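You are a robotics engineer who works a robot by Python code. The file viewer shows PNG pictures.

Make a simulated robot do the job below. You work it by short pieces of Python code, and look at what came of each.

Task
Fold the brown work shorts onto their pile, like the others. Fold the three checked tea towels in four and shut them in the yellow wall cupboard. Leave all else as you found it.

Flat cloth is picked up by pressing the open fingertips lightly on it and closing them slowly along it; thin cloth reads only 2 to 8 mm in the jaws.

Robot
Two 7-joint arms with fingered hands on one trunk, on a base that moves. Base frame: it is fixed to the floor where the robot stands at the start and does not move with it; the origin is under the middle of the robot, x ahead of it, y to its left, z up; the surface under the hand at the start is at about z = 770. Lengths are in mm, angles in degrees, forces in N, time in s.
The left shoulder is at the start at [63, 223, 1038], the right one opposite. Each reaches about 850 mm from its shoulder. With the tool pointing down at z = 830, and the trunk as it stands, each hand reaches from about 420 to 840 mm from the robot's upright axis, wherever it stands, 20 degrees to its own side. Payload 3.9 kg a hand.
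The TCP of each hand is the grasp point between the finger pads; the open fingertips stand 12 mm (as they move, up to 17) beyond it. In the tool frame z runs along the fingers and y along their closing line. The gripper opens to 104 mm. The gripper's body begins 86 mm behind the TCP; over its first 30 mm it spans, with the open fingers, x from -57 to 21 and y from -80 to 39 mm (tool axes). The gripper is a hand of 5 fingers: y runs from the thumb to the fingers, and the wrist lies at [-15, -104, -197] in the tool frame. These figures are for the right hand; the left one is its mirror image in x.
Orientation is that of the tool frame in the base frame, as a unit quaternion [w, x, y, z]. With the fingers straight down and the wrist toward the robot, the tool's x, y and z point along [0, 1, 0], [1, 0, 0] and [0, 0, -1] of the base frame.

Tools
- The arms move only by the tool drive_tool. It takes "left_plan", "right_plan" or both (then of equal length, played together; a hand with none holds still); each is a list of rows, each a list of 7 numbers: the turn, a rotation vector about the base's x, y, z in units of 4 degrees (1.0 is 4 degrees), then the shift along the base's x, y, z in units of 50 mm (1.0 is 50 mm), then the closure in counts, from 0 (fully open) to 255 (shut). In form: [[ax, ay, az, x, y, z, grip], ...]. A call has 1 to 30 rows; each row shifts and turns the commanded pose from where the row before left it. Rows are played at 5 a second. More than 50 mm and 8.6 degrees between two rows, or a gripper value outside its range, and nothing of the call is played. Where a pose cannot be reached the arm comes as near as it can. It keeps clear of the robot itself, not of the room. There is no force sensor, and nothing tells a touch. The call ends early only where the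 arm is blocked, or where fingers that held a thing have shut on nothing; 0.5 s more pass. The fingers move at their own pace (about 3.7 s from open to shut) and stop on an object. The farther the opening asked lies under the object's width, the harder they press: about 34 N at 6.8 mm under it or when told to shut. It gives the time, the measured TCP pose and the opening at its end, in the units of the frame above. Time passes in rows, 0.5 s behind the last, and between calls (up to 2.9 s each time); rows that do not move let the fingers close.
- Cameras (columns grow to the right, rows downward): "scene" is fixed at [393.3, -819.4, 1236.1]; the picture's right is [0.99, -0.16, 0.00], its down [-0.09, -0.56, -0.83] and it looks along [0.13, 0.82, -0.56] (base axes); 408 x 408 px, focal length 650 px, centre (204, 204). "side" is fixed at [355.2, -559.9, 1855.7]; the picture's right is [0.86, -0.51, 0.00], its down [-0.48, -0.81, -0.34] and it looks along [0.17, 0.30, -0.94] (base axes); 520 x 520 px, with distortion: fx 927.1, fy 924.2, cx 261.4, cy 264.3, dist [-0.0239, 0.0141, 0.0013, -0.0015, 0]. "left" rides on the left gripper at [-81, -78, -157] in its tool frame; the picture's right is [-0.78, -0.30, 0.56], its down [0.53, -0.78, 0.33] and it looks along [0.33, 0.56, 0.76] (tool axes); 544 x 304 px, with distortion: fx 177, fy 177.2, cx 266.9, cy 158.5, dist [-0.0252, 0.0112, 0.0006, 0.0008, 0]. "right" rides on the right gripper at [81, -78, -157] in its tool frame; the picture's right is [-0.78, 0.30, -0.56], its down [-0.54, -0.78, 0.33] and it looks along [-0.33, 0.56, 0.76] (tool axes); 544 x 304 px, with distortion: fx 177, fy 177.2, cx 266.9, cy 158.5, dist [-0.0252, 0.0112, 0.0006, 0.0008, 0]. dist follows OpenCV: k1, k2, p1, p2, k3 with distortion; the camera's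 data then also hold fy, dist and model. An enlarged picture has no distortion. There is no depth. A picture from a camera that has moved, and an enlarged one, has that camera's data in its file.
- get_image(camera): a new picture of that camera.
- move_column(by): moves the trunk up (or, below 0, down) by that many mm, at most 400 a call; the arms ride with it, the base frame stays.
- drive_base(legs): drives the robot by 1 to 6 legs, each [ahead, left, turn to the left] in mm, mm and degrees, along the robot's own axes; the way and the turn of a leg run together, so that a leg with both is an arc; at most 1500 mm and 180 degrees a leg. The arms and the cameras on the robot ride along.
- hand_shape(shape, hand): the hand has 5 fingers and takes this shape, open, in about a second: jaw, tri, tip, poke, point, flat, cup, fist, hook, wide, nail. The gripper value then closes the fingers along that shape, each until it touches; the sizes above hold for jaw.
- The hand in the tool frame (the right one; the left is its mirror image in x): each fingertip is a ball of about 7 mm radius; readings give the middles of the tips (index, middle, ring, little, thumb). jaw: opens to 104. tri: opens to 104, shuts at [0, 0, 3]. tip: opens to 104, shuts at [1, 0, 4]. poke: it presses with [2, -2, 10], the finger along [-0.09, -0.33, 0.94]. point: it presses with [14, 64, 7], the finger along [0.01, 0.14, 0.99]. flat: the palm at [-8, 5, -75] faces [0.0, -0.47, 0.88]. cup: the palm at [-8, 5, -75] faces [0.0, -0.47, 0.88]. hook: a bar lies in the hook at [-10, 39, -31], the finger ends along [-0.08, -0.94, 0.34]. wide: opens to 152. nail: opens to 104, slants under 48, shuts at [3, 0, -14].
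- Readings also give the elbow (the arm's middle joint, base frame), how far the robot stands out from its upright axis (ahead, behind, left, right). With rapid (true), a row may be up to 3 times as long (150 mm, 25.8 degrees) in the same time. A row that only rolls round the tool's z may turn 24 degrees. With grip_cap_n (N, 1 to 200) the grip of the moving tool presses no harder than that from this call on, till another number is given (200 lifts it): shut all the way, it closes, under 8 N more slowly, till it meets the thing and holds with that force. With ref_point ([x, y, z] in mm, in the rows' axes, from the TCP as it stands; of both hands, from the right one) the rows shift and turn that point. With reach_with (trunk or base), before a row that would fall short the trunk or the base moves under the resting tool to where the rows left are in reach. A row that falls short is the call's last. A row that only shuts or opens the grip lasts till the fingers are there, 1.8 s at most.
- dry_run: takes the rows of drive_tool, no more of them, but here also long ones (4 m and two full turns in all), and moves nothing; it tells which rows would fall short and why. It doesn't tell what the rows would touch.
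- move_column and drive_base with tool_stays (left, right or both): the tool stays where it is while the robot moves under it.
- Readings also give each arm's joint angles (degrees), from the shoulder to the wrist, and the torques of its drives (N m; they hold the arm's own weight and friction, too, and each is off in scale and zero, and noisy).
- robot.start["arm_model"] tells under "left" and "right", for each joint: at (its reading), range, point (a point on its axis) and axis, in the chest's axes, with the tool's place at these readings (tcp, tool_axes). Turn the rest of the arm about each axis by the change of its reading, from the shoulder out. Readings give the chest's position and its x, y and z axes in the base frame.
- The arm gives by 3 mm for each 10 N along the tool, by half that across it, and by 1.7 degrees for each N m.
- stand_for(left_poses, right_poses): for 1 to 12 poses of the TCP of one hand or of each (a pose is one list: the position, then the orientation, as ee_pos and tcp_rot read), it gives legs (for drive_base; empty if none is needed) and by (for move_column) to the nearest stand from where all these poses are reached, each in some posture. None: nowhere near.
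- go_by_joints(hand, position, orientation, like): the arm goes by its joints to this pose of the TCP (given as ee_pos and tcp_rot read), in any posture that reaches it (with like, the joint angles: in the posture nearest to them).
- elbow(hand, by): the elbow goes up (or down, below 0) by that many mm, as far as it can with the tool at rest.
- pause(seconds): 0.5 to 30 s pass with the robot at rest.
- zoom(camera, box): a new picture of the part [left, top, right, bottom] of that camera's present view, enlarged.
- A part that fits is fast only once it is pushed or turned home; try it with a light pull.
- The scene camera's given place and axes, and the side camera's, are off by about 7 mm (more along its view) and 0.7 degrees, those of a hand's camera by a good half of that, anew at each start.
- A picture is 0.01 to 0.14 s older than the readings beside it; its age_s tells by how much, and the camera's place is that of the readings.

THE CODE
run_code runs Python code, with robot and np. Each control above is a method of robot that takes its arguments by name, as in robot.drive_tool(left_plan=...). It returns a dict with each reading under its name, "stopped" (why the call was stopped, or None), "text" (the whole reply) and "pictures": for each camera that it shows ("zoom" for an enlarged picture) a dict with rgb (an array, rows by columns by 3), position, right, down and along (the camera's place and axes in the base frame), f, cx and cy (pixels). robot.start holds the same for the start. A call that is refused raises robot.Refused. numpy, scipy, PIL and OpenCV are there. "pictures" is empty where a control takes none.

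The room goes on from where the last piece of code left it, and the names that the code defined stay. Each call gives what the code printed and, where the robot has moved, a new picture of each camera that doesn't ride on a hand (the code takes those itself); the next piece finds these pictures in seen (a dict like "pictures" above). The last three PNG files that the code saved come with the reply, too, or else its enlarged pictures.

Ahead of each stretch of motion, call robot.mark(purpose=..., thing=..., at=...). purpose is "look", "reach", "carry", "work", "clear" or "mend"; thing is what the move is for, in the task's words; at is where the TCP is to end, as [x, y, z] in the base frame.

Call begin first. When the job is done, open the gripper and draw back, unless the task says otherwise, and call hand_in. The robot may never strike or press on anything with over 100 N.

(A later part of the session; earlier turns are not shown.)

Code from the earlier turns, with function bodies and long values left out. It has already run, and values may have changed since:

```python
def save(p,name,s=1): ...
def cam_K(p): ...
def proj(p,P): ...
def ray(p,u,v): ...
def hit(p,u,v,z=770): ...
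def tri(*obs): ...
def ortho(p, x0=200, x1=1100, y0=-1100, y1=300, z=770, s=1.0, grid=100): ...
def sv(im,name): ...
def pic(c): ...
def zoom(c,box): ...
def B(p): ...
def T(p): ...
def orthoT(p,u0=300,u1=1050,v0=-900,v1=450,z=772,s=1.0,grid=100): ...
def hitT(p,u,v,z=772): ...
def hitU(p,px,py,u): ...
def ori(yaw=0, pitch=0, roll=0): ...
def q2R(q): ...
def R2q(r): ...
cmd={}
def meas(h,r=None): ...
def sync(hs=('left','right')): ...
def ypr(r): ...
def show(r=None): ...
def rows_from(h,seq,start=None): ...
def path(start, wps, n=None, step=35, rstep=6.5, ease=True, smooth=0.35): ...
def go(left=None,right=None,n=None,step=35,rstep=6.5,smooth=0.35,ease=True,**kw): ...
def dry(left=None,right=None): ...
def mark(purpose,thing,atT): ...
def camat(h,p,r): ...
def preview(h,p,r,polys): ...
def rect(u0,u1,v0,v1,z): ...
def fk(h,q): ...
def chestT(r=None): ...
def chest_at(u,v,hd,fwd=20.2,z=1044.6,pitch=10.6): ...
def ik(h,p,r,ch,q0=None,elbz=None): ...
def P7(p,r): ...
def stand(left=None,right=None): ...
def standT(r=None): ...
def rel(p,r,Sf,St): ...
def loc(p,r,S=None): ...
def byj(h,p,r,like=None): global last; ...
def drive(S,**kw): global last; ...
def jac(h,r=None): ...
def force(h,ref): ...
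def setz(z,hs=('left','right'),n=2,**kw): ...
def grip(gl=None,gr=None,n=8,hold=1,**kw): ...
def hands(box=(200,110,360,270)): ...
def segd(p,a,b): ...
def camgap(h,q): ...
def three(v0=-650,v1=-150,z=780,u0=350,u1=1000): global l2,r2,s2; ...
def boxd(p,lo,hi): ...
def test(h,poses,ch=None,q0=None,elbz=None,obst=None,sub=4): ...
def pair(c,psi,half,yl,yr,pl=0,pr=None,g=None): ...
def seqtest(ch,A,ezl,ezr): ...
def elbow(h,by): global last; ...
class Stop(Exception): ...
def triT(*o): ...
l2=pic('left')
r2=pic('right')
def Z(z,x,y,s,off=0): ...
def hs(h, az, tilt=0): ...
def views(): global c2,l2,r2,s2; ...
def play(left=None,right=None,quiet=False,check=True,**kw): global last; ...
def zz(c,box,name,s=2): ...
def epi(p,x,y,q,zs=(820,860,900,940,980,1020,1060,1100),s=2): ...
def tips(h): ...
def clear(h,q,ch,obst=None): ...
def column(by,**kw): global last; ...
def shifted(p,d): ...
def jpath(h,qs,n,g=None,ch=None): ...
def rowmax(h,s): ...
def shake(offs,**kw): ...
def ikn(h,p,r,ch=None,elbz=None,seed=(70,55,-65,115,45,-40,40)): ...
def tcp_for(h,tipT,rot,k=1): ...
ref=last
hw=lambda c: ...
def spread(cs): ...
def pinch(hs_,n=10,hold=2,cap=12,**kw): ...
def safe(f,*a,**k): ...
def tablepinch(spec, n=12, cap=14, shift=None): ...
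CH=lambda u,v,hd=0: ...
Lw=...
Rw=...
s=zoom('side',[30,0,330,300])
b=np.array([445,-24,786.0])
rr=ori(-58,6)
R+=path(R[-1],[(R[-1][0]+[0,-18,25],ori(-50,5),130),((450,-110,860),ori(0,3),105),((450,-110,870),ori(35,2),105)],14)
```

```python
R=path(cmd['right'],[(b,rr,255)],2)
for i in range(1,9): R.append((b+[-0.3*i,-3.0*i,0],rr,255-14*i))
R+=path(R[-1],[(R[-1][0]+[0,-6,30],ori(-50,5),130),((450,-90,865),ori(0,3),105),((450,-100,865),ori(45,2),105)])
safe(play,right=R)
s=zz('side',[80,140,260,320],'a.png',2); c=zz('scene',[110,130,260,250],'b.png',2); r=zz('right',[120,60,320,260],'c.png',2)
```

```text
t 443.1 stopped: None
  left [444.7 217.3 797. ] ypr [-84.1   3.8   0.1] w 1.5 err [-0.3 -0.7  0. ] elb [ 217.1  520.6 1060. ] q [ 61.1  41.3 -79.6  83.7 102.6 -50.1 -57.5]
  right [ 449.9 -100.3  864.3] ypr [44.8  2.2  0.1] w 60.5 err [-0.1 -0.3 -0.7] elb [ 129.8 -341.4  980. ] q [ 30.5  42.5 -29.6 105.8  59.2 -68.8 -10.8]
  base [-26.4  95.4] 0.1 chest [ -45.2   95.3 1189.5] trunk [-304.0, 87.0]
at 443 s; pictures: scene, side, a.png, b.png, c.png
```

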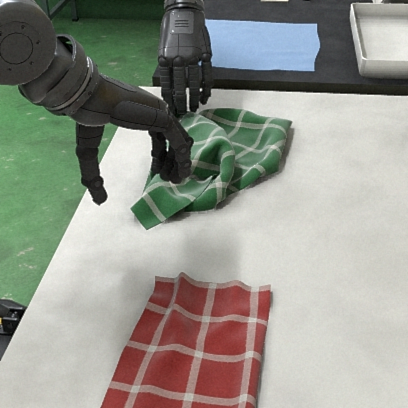

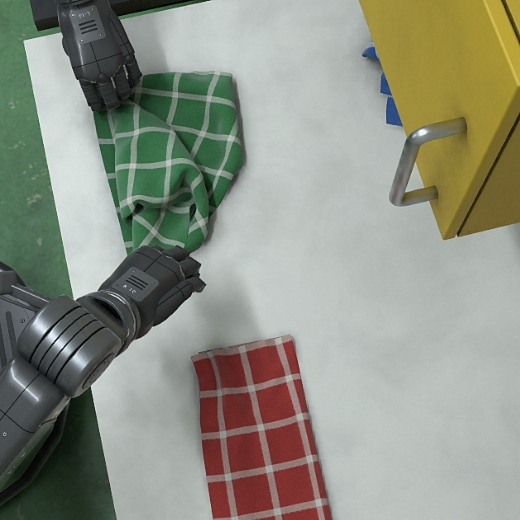

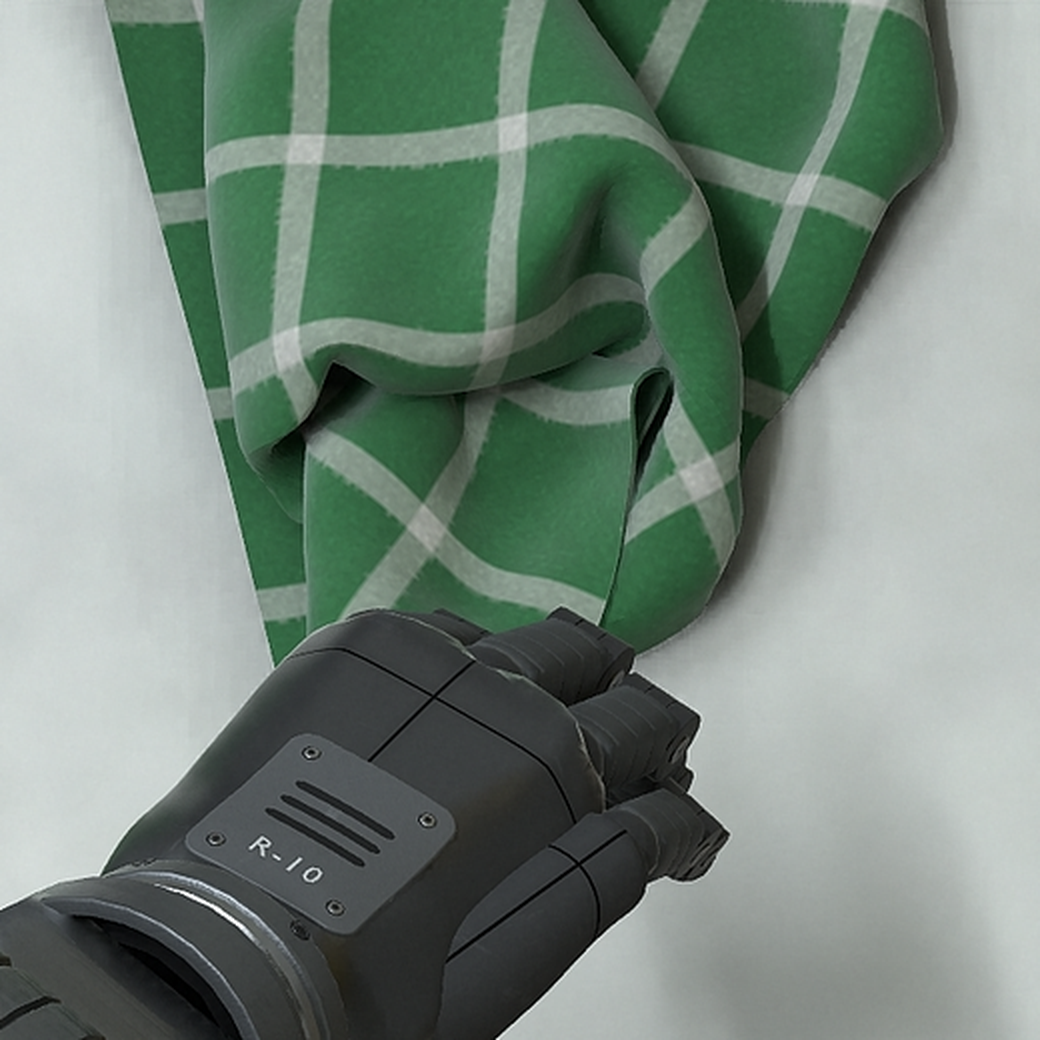

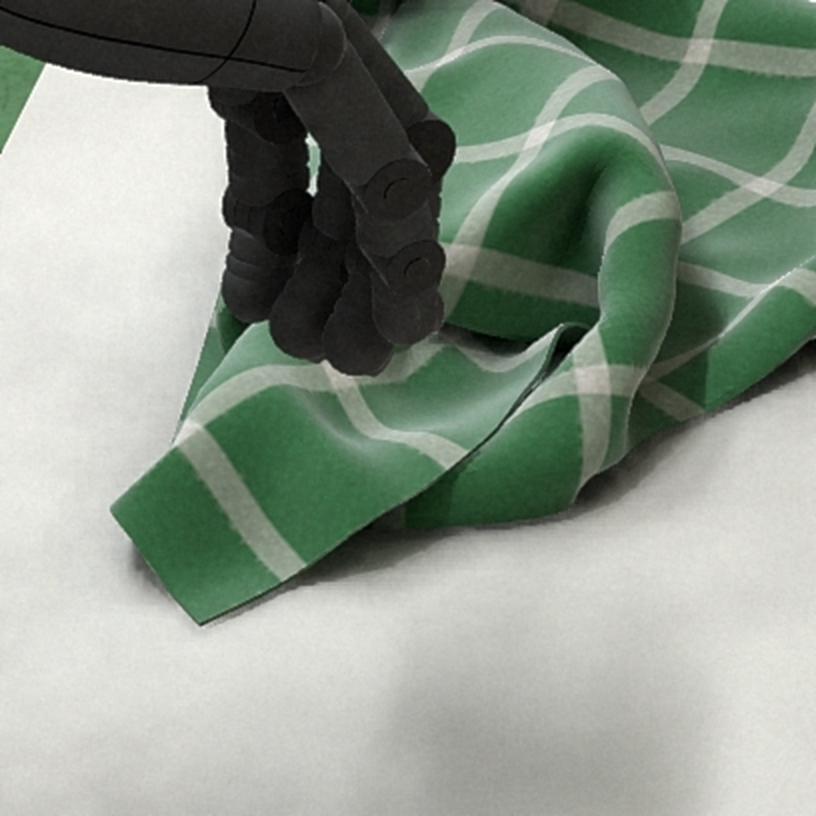

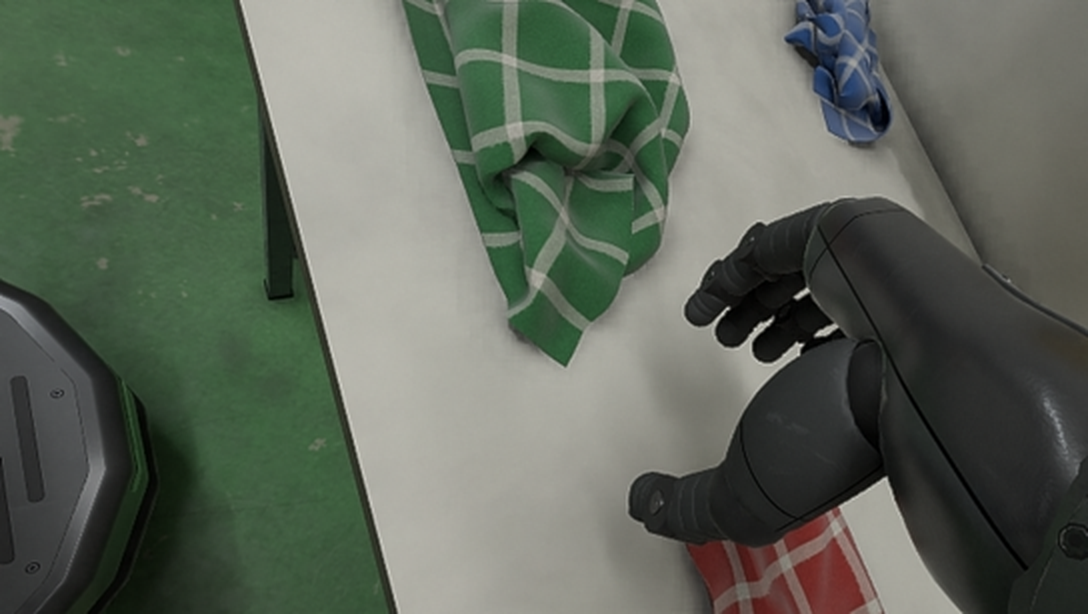

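```python
r=zz('right',[170,130,260,200],'a.png',2); c=zz('scene',[122,175,190,243],'b.png',2); l=zz('left',[200,40,300,130],'c.png',2)
rf=pic('right'); sv(orthoT(r,400,560,-120,60,775,s=4,grid=20),'c.png')
```

```text
at 443 s; pictures: a.png, b.png, c.png
```

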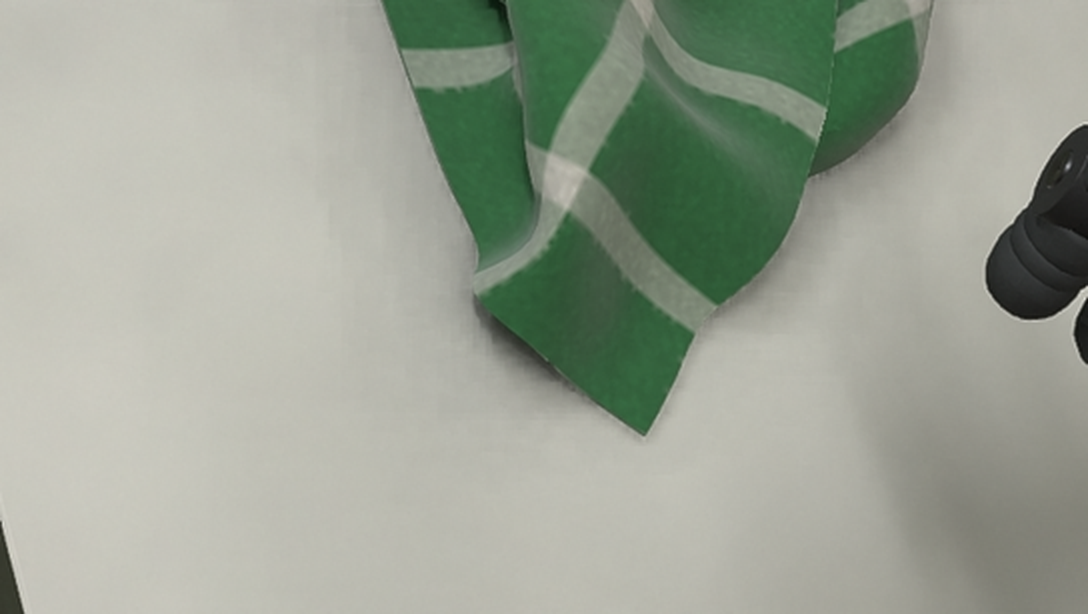

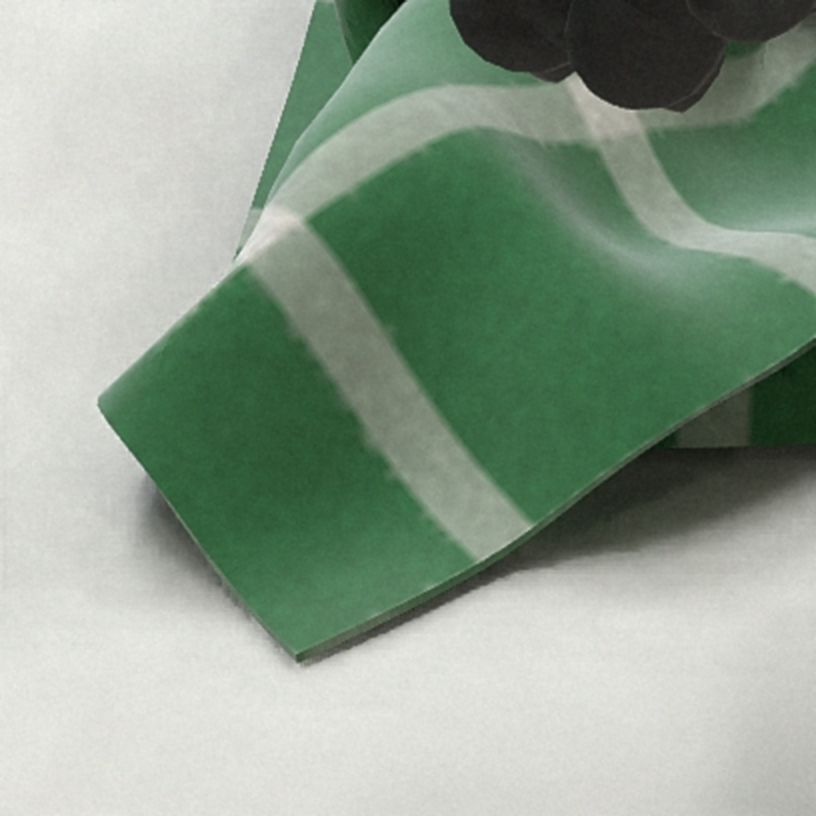

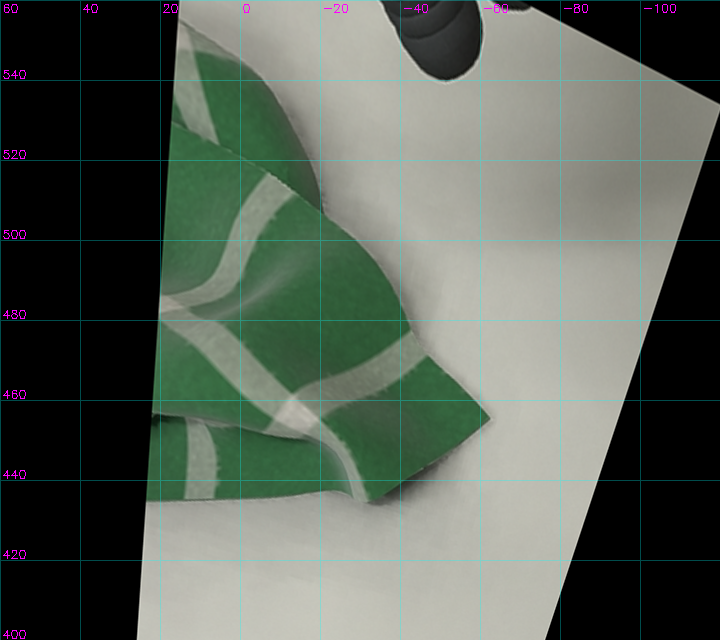

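```python
c0=105; rr=ori(88,7); 
th=lambda r,c: r.apply([0,-hw(c),3.2])
T0=np.array([457.5,-52,778.9-2.2])   # thumb ball centre, 2 mm overdrive
pr=T0-th(rr,c0); print(pr)
test('right',[(pr+[0,0,30],rr),(pr,rr),(pr+[-32,-38,0],rr)])
mark('mend','green tea towel',pr+[-32,-38,0])
go(right=[(pr+[0,-8,45],ori(85,7),c0),(pr+[0,0,18],rr,c0),(pr,rr,c0)],n=11,smooth=0.15)
print(force('right',ref)[:3]); print(tips('right'))
r=zz('right',[190,120,330,260],'a.png',2); c=zz('scene',[110,150,220,260],'b.png',2)
```

```text
[458.8 -15.2 784.4]
   r [459. -15. 814.] e 0.0 q [ 41.  27. -37.  79.  81. -77. -63.] elb [ 193. -266.  969.] cam 78 cup/table [184  85]
   r [459. -15. 784.] e 0.0 q [ 39.  26. -38.  75.  81. -75. -67.] elb [ 189. -259.  961.] cam 78 cup/table [188  55]
   r [427. -53. 784.] e 0.0 q [ 33.  33. -35.  83.  83. -75. -67.] elb [ 156. -295.  960.] cam 77 cup/table [206  55]
t 445.7 stopped: None
  left [444.3 218.  797.3] ypr [-84.1   3.8   0.1] w 1.5 err [-0.7 -0.   0.3] elb [ 217.1  520.6 1060. ] q [ 61.1  41.4 -79.6  83.8 102.6 -50.  -57.5]
  right [458.1 -15.  787. ] ypr [87.8  6.8  0.2] w 60.8 err [-0.6  0.2  2.6] elb [ 190.8 -264.5  965. ] q [ 39.8  27.  -39.4  75.8  81.4 -74.1 -65.9]
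  base [-26.5  95.4] 0.1 chest [ -45.6   95.9 1189.7] trunk [-304.0, 87.0]
[-1.4 -3.3  2.7]
[[453.5  22.5 788.1]
 [471.   21.8 787.9]
 [487.9  21.5 791.4]
 [503.6  21.5 804.5]
 [457.  -53.1 779.4]]
at 446 s; pictures: scene, side, a.png, b.png
```

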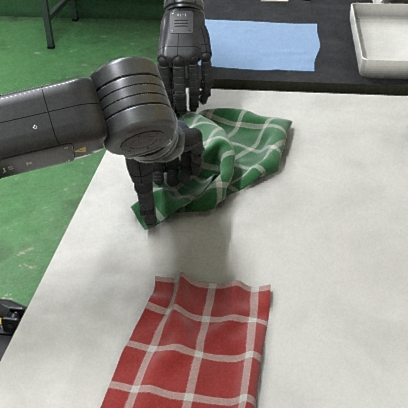

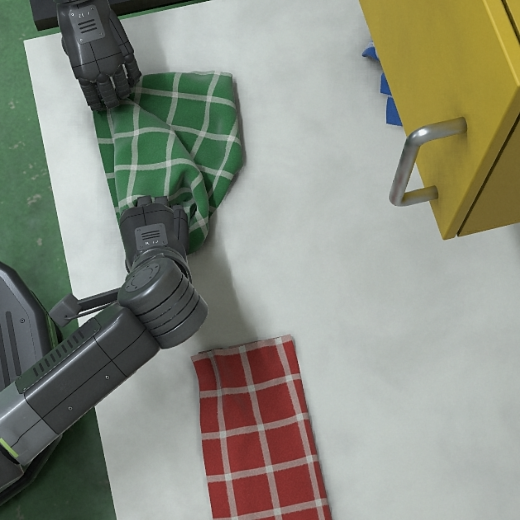

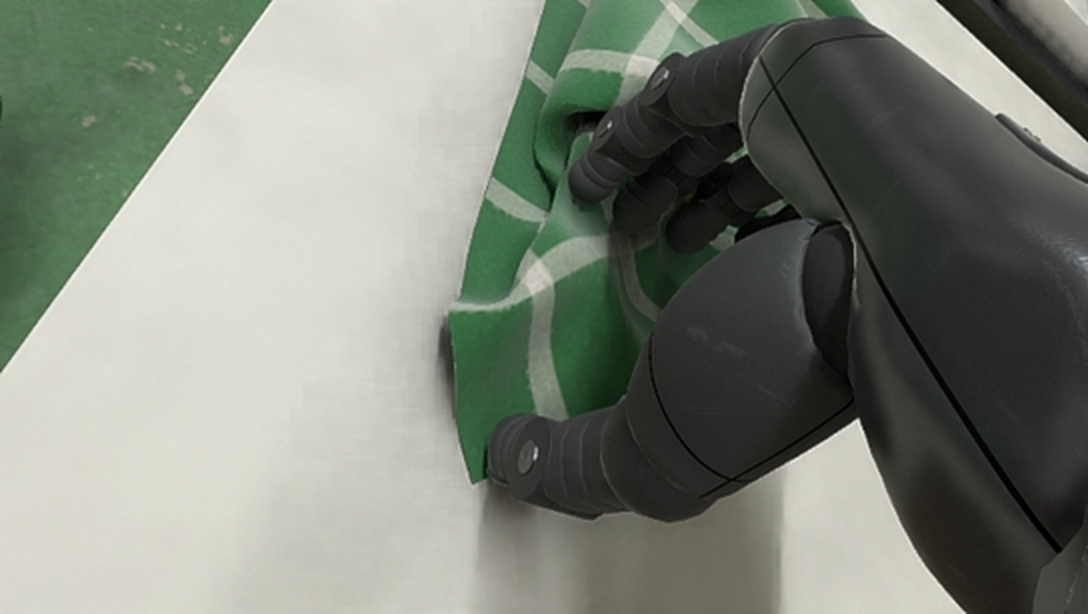

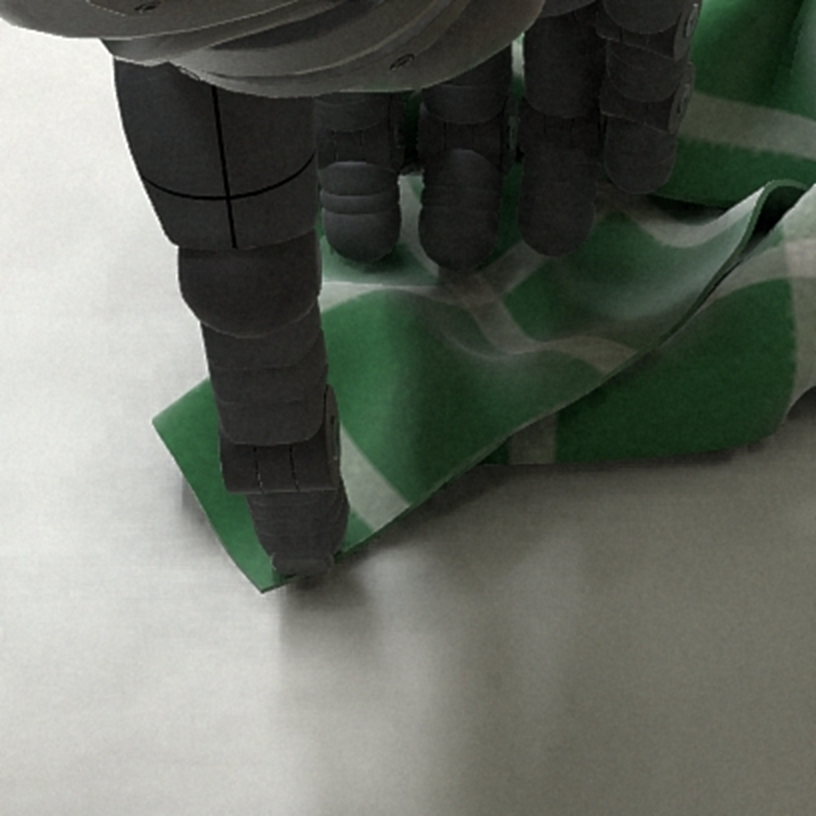

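```python
rr2=ori(88,9); T1=T0+[-32,-36,-0.5]; pr2=T1-th(rr2,c0)
safe(go,right=[(pr2,rr2,c0)],left=[((434,216,797),None,255)],n=7)
print(force('right',ref)[:3]); print(tips('right'))
r=zz('right',[190,100,330,260],'a.png',2); c=zz('scene',[90,150,220,270],'b.png',2)
sv(orthoT(r,380,520,-120,60,774,s=4,grid=20),'c.png')
```

```text
t 447.6 stopped: None
  left [433.9 215.1 796.8] ypr [-84.1   3.9   0.1] w 1.5 err [-0.1 -0.9 -0.2] elb [ 212.6  525.6 1060. ] q [ 60.6  42.4 -79.9  86.5 101.2 -49.  -55.6]
  right [426.9 -49.6 787.9] ypr [88.2  8.8 -0.1] w 59.0 err [0.1 1.9 2.7] elb [ 155.9 -298.5  961. ] q [ 33.6  33.6 -35.8  83.2  85.6 -74.1 -68. ]
  base [-26.4  95.4] 0.1 chest [ -45.5   96.  1189.6] trunk [-304.0, 87.0]
[3.1 1.9 2.6]
[[422.  -12.1 790.2]
 [439.4 -12.6 790.2]
 [456.3 -13.  793.8]
 [472.  -13.3 807. ]
 [426.3 -85.7 778.7]]
at 448 s; pictures: scene, side, a.png, b.png, c.png
```

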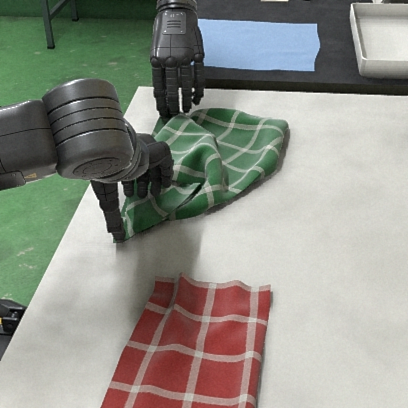

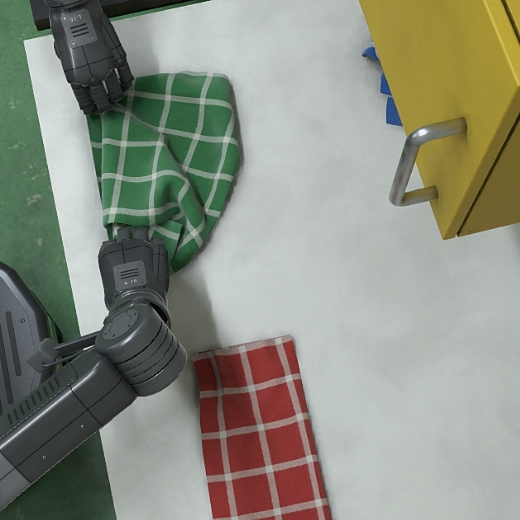

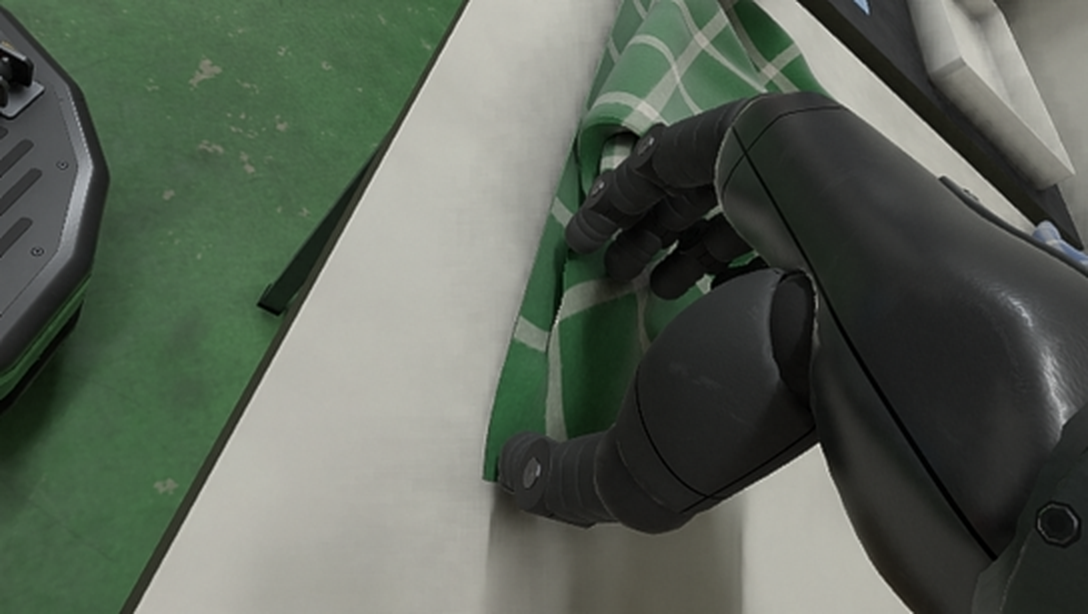

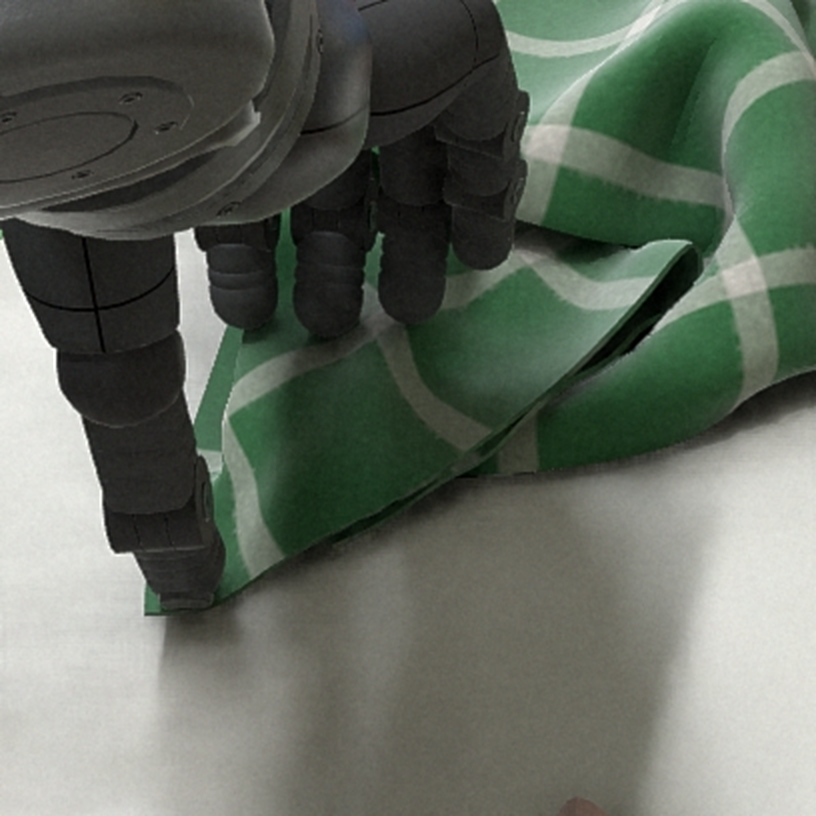

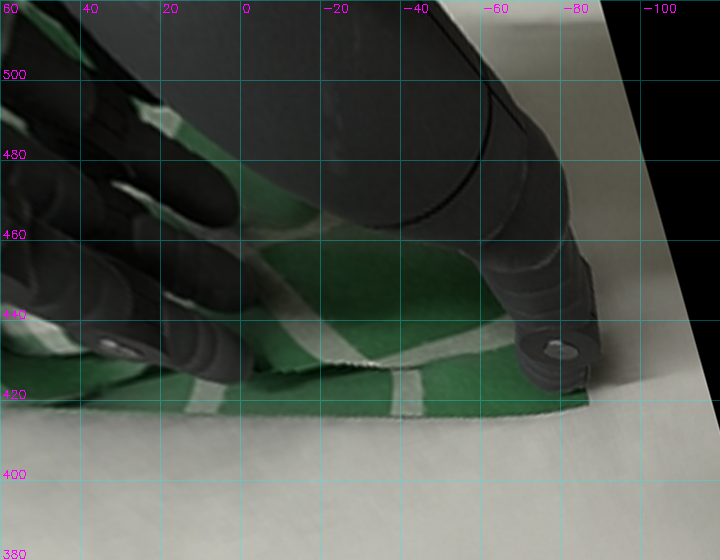

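```python
safe(go,right=[((426,-46,825),ori(89,2),c0)],n=4,quiet=True)
last=robot.hand_shape(shape='tip',hand='right'); cmd['right']=(cmd['right'][0],cmd['right'][1],0)
show(); print(np.array(last['right_fingertips']))
r=zz('right',[170,90,330,280],'a.png',2); c=zz('scene',[90,150,220,270],'b.png',2)
sv(orthoT(r,380,520,-120,60,774,s=4,grid=20),'c.png')
```

```text
t 449.7 stopped: None
  left [433.9 215.2 797. ] ypr [-84.1   3.8   0.1] w 1.5 err [-0.1 -0.8  0. ] elb [ 212.6  525.6 1060. ] q [ 60.6  42.5 -80.   86.7 101.2 -49.  -55.5]
  right [424.8 -46.3 824.8] ypr [89.1  2.1 -0. ] w 92.0 err [-1.2 -0.3 -0.2] elb [ 173.5 -301.7  977. ] q [ 38.6  34.5 -38.6  89.7  80.7 -79.  -57.8]
  base [-26.4  95.4] 0.1 chest [ -45.    95.6 1189.6] trunk [-304.0, 87.0]
[[  0.2  57.4   2.1]
 [ -8.8  -3.6 -43.6]
 [-24.3  -6.6 -53.4]
 [-37.8  -8.9 -58.4]
 [  0.  -58.9   1.5]]
at 450 s; pictures: scene, side, a.png, b.png, c.png
```

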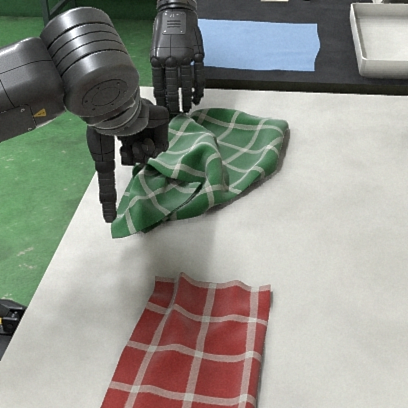

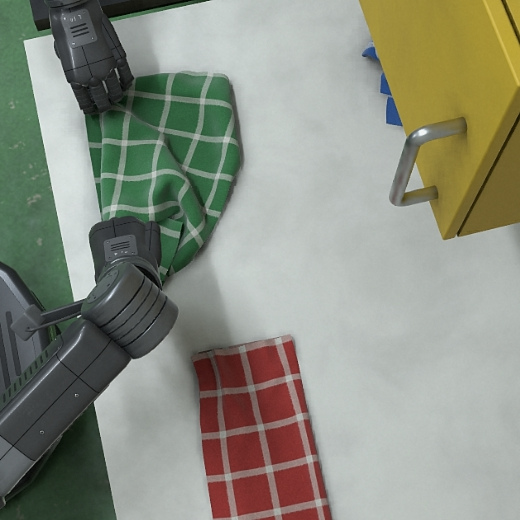

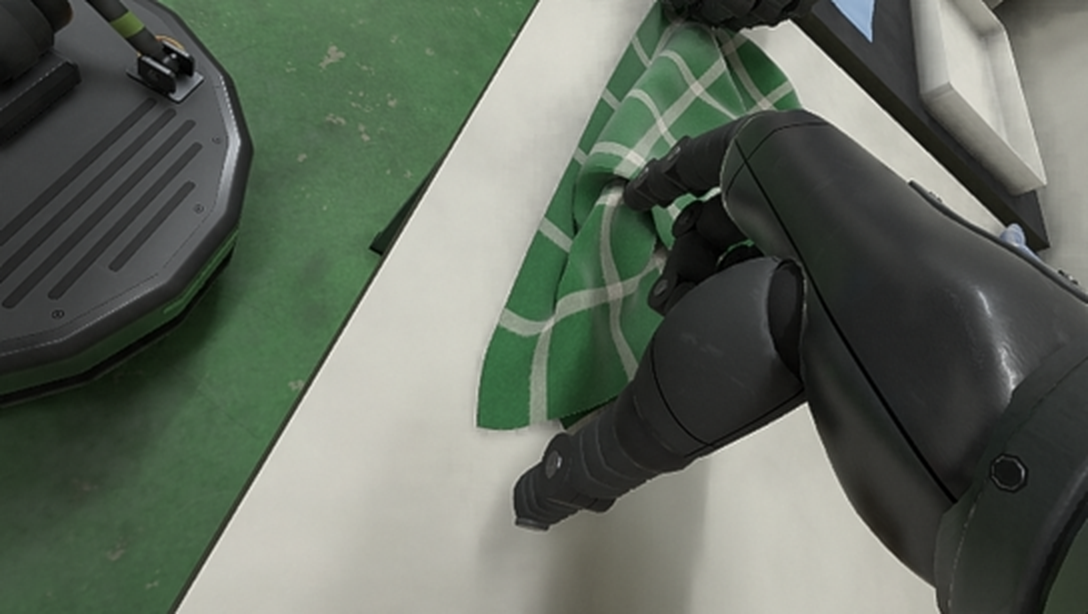

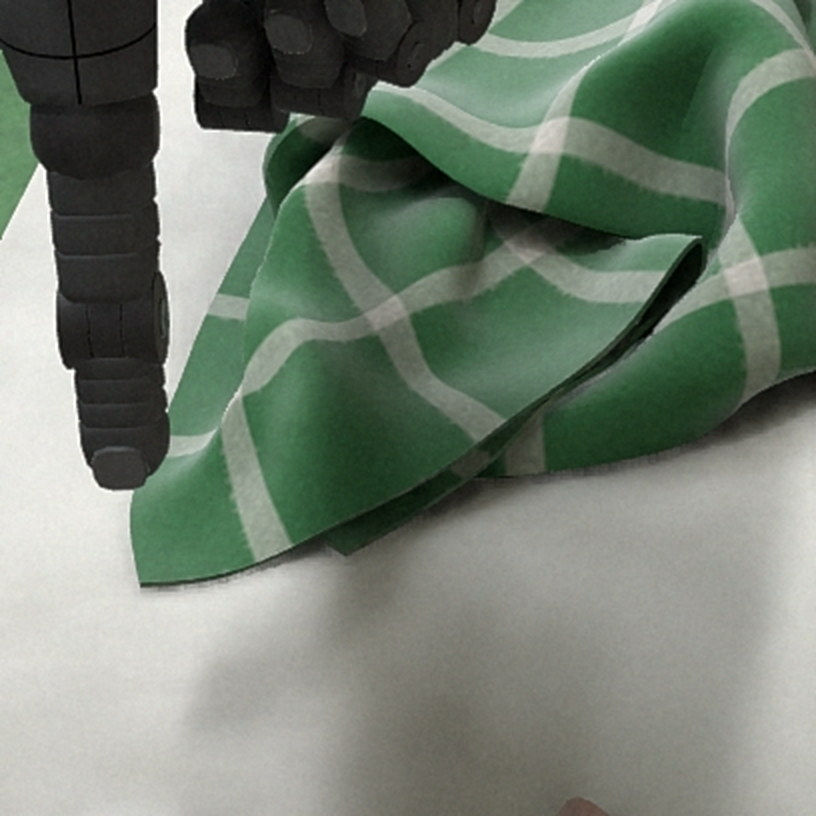

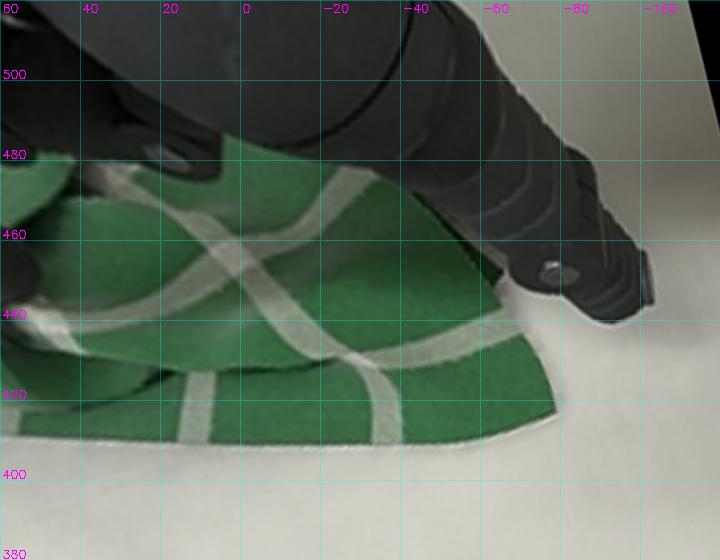

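```python
c0=118; rr=ori(92.5,0.6); pr=np.array([419,-36,778.3])
mark('reach','green tea towel',pr)
go(right=[(pr+[0,0,38],rr,80),(pr+[0,0,20],rr,c0),(pr+[0,0,12],rr,c0)],n=9,smooth=0.1)
print(tips('right')[[0,4]], np.array(last['right_fingertips'])[[0,4]])
r=zz('right',[190,110,310,240],'a.png',2)
sv(orthoT(r,380,480,-100,30,774,s=5,grid=10),'c.png')
```

```text
t 452.6 stopped: None
  left [433.9 215.2 797. ] ypr [-84.1   3.8   0.1] w 1.5 err [-0.1 -0.8  0. ] elb [ 212.6  525.6 1060. ] q [ 60.6  42.5 -80.   86.7 101.2 -49.  -55.5]
  right [417.8 -36.4 790.6] ypr [92.5  0.5  0.1] w 53.8 err [-1.2 -0.4  0.3] elb [ 173.3 -290.3  968. ] q [ 37.5  32.3 -41.4  86.6  78.5 -77.9 -62. ]
  base [-26.4  95.4] 0.1 chest [ -45.    95.7 1189.6] trunk [-304.0, 87.0]
[[416.9  -1.8 787.7]
 [419.  -70.7 787.4]] [[ -0.7  34.6   3.2]
 [  0.3 -34.4   2.9]]
at 453 s; pictures: scene, side, a.png, c.png
```

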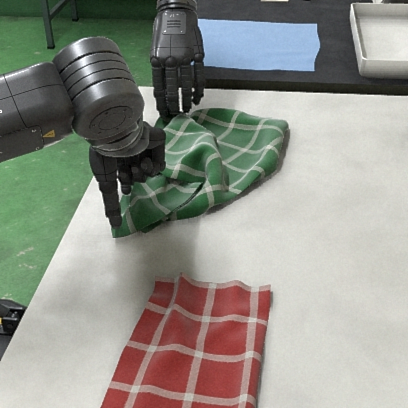

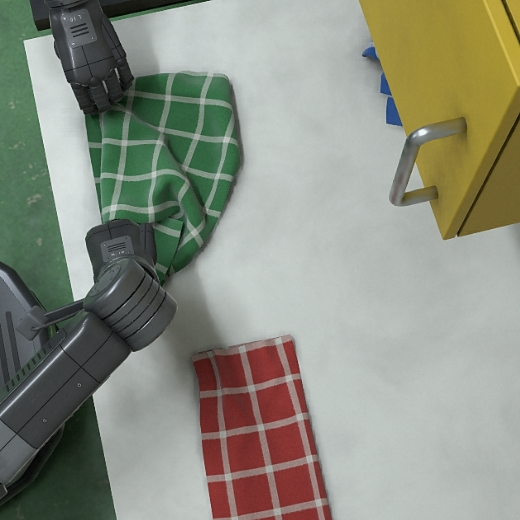

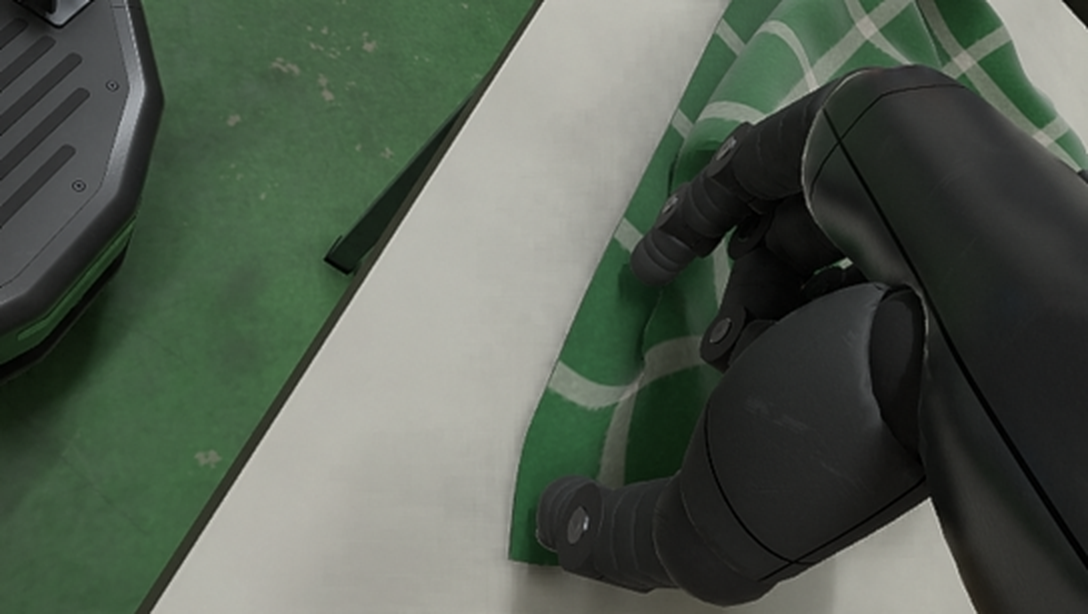

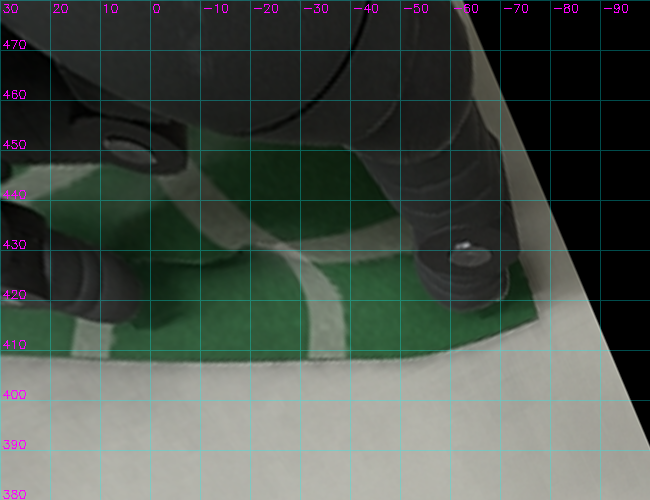

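```python
pr=np.array([419.5,-33,778.0]); rr=ori(93,0.8)
go(right=[(pr+[0,0,6],rr,c0),(pr,rr,c0)],n=3,smooth=0,quiet=True)
print(force('right',ref)[:3],tips('right')[[0,4]])
ok=tablepinch({'right':(pr,rr,c0)},n=12,cap=12,shift={'right':(-1,20,0)})
safe(go,right=[(cmd['right'][0]+[-3,-8,55],None,255)],n=6)
r=zz('right',[170,90,330,280],'a.png',2); c=zz('scene',[90,130,240,270],'b.png',2); l=zz('left',[200,20,340,160],'c.png',2)
```

```text
[-1.  -3.   6.7] [[417.5   2.3 779.6]
 [420.2 -68.6 779.6]]
t 457.7 stopped: None
  left [433.8 215.3 797. ] ypr [-84.1   3.8   0.1] w 1.5 err [-0.2 -0.7  0. ] elb [ 212.6  525.6 1060. ] q [ 60.6  42.5 -79.9  86.7 101.2 -49.  -55.5]
  right [417.8 -13.7 782.5] ypr [92.9  1.   0.1] w 9.0 err [-0.7 -0.7  0.5] elb [ 177.7 -276.6  962. ] q [ 37.7  29.5 -42.6  85.3  77.1 -76.8 -61.6]
  base [-26.4  95.4] 0.1 chest [ -45.1   95.8 1189.5] trunk [-304.0, 87.0]
t 459.5 stopped: None
  left [433.9 215.1 797. ] ypr [-84.1   3.8   0.1] w 1.5 err [-0.1 -0.9  0. ] elb [ 212.6  525.6 1060. ] q [ 60.6  42.5 -80.   86.7 101.2 -49.  -55.5]
  right [415.3 -21.6 836.5] ypr [92.9  1.   0.1] w 9.0 err [-0.2 -0.6 -0.5] elb [ 184.7 -290.2  977. ] q [ 40.6  32.2 -40.6  91.8  79.6 -81.7 -55.8]
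  base [-26.4  95.4] 0.1 chest [ -45.    95.7 1189.5] trunk [-304.0, 87.0]
at 460 s; pictures: scene, side, a.png, b.png, c.png
```

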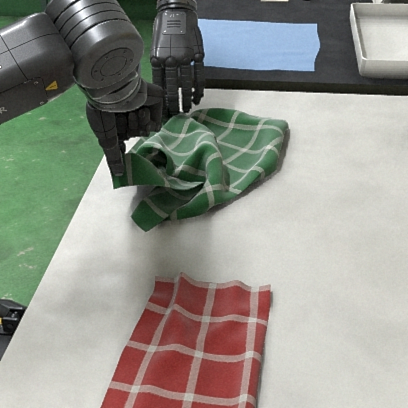

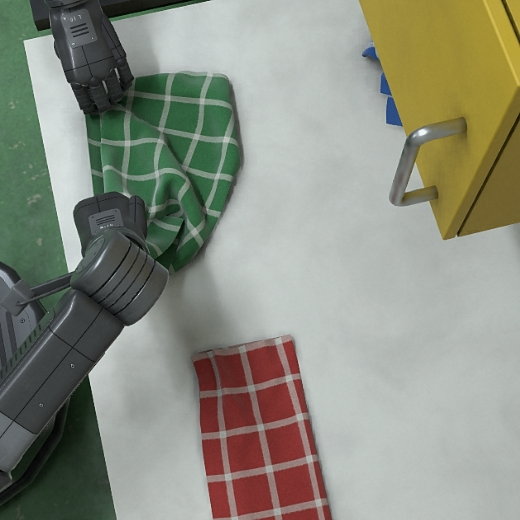

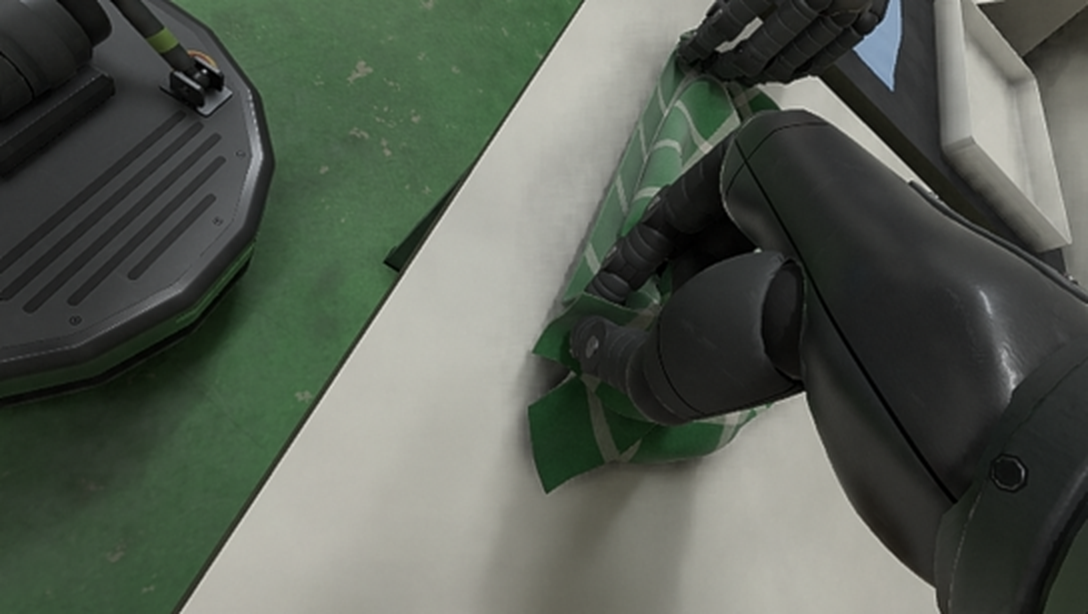

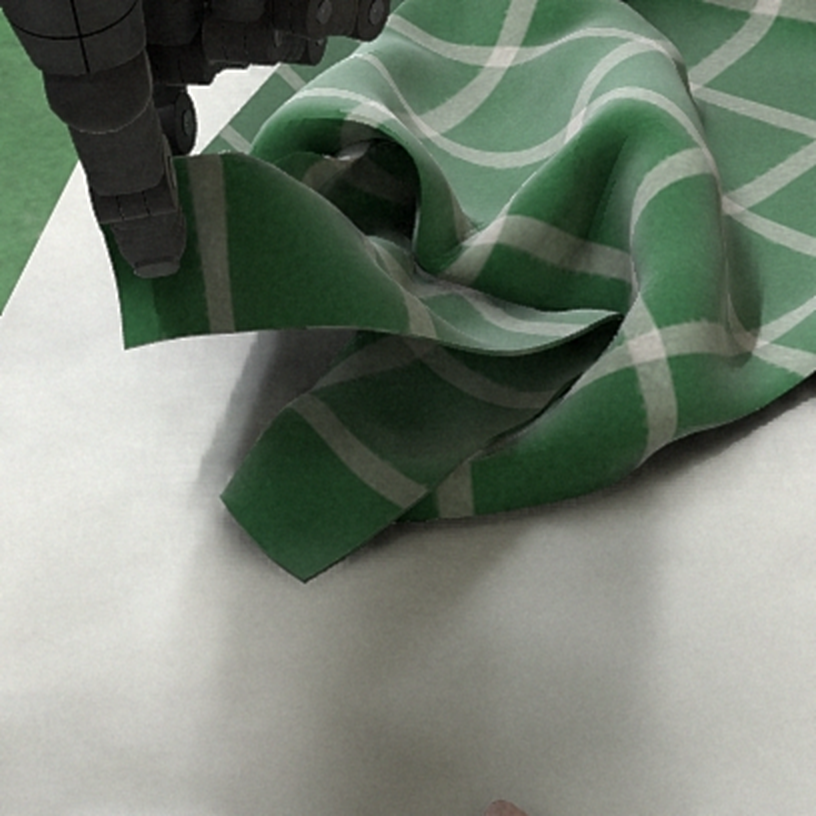

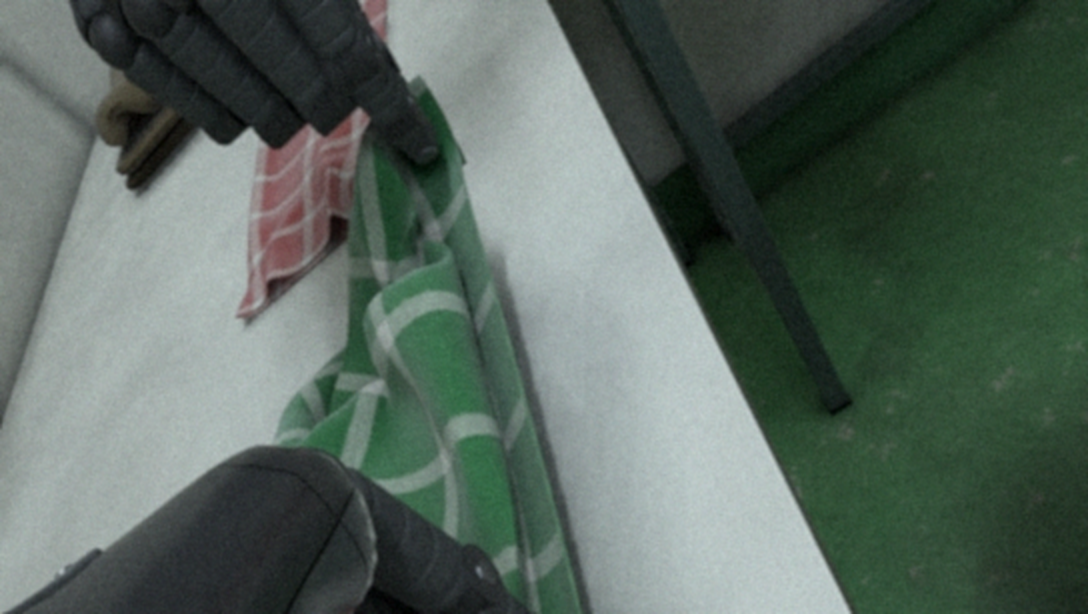

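```python
Lw=[((445,213,870),ori(-80,6),255),((480,212,1050),ori(-70,14),255)]
Rw=[((440,-20,885),ori(85,5),255),((480,-20,1050),ori(70,14),255)]
test('left',Lw); test('right',Rw)
mark('work','green tea towel',(480,-20,1050))
safe(go,left=Lw,right=Rw,n=12)
views()
c=zz('scene',[60,0,330,200],'c.png',2)
```

```text
l [445. 213. 870.] e 0.0 q [ 67.  45. -78.  93. 102. -51. -46.] elb [ 216.  541. 1088.] cam 104 cup/table [253  87]
   l [ 480.  212. 1050.] e 0.0 q [ 81.  48. -70.  96. 107. -56. -29.] elb [ 222.  554. 1152.] cam 105 cup/table [205 169]
   r [440. -20. 885.] e 0.0 q [ 43.  32. -36.  92.  81. -81. -48.] elb [ 194. -291.  988.] cam 80 cup/table [186 122]
   r [ 480.  -20. 1050.] e 0.0 q [ 56.  33. -28.  96.  84. -83. -27.] elb [ 233. -294. 1040.] cam 89 cup/table [163 177]
t 463.5 stopped: None
  left [ 480.3  211.4 1050.5] ypr [-70.1  13.9   0.2] w 1.8 err [ 0.3 -0.6  0.5] elb [ 220.1  553.7 1158. ] q [ 82.6  49.  -71.7  96.3 107.8 -55.7 -29.4]
  right [ 479.7  -20.7 1049.6] ypr [70.  13.9  0.2] w 9.0 err [-0.3 -0.7 -0.4] elb [ 233.2 -295.9 1039. ] q [ 56.1  32.6 -28.4  96.5  83.5 -83.4 -26.3]
  base [-26.5  95.4] 0.1 chest [ -44.3   95.7 1188.5] trunk [-304.0, 87.0]
at 465 s; pictures: scene, side, a.png, b.png, c.png
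```

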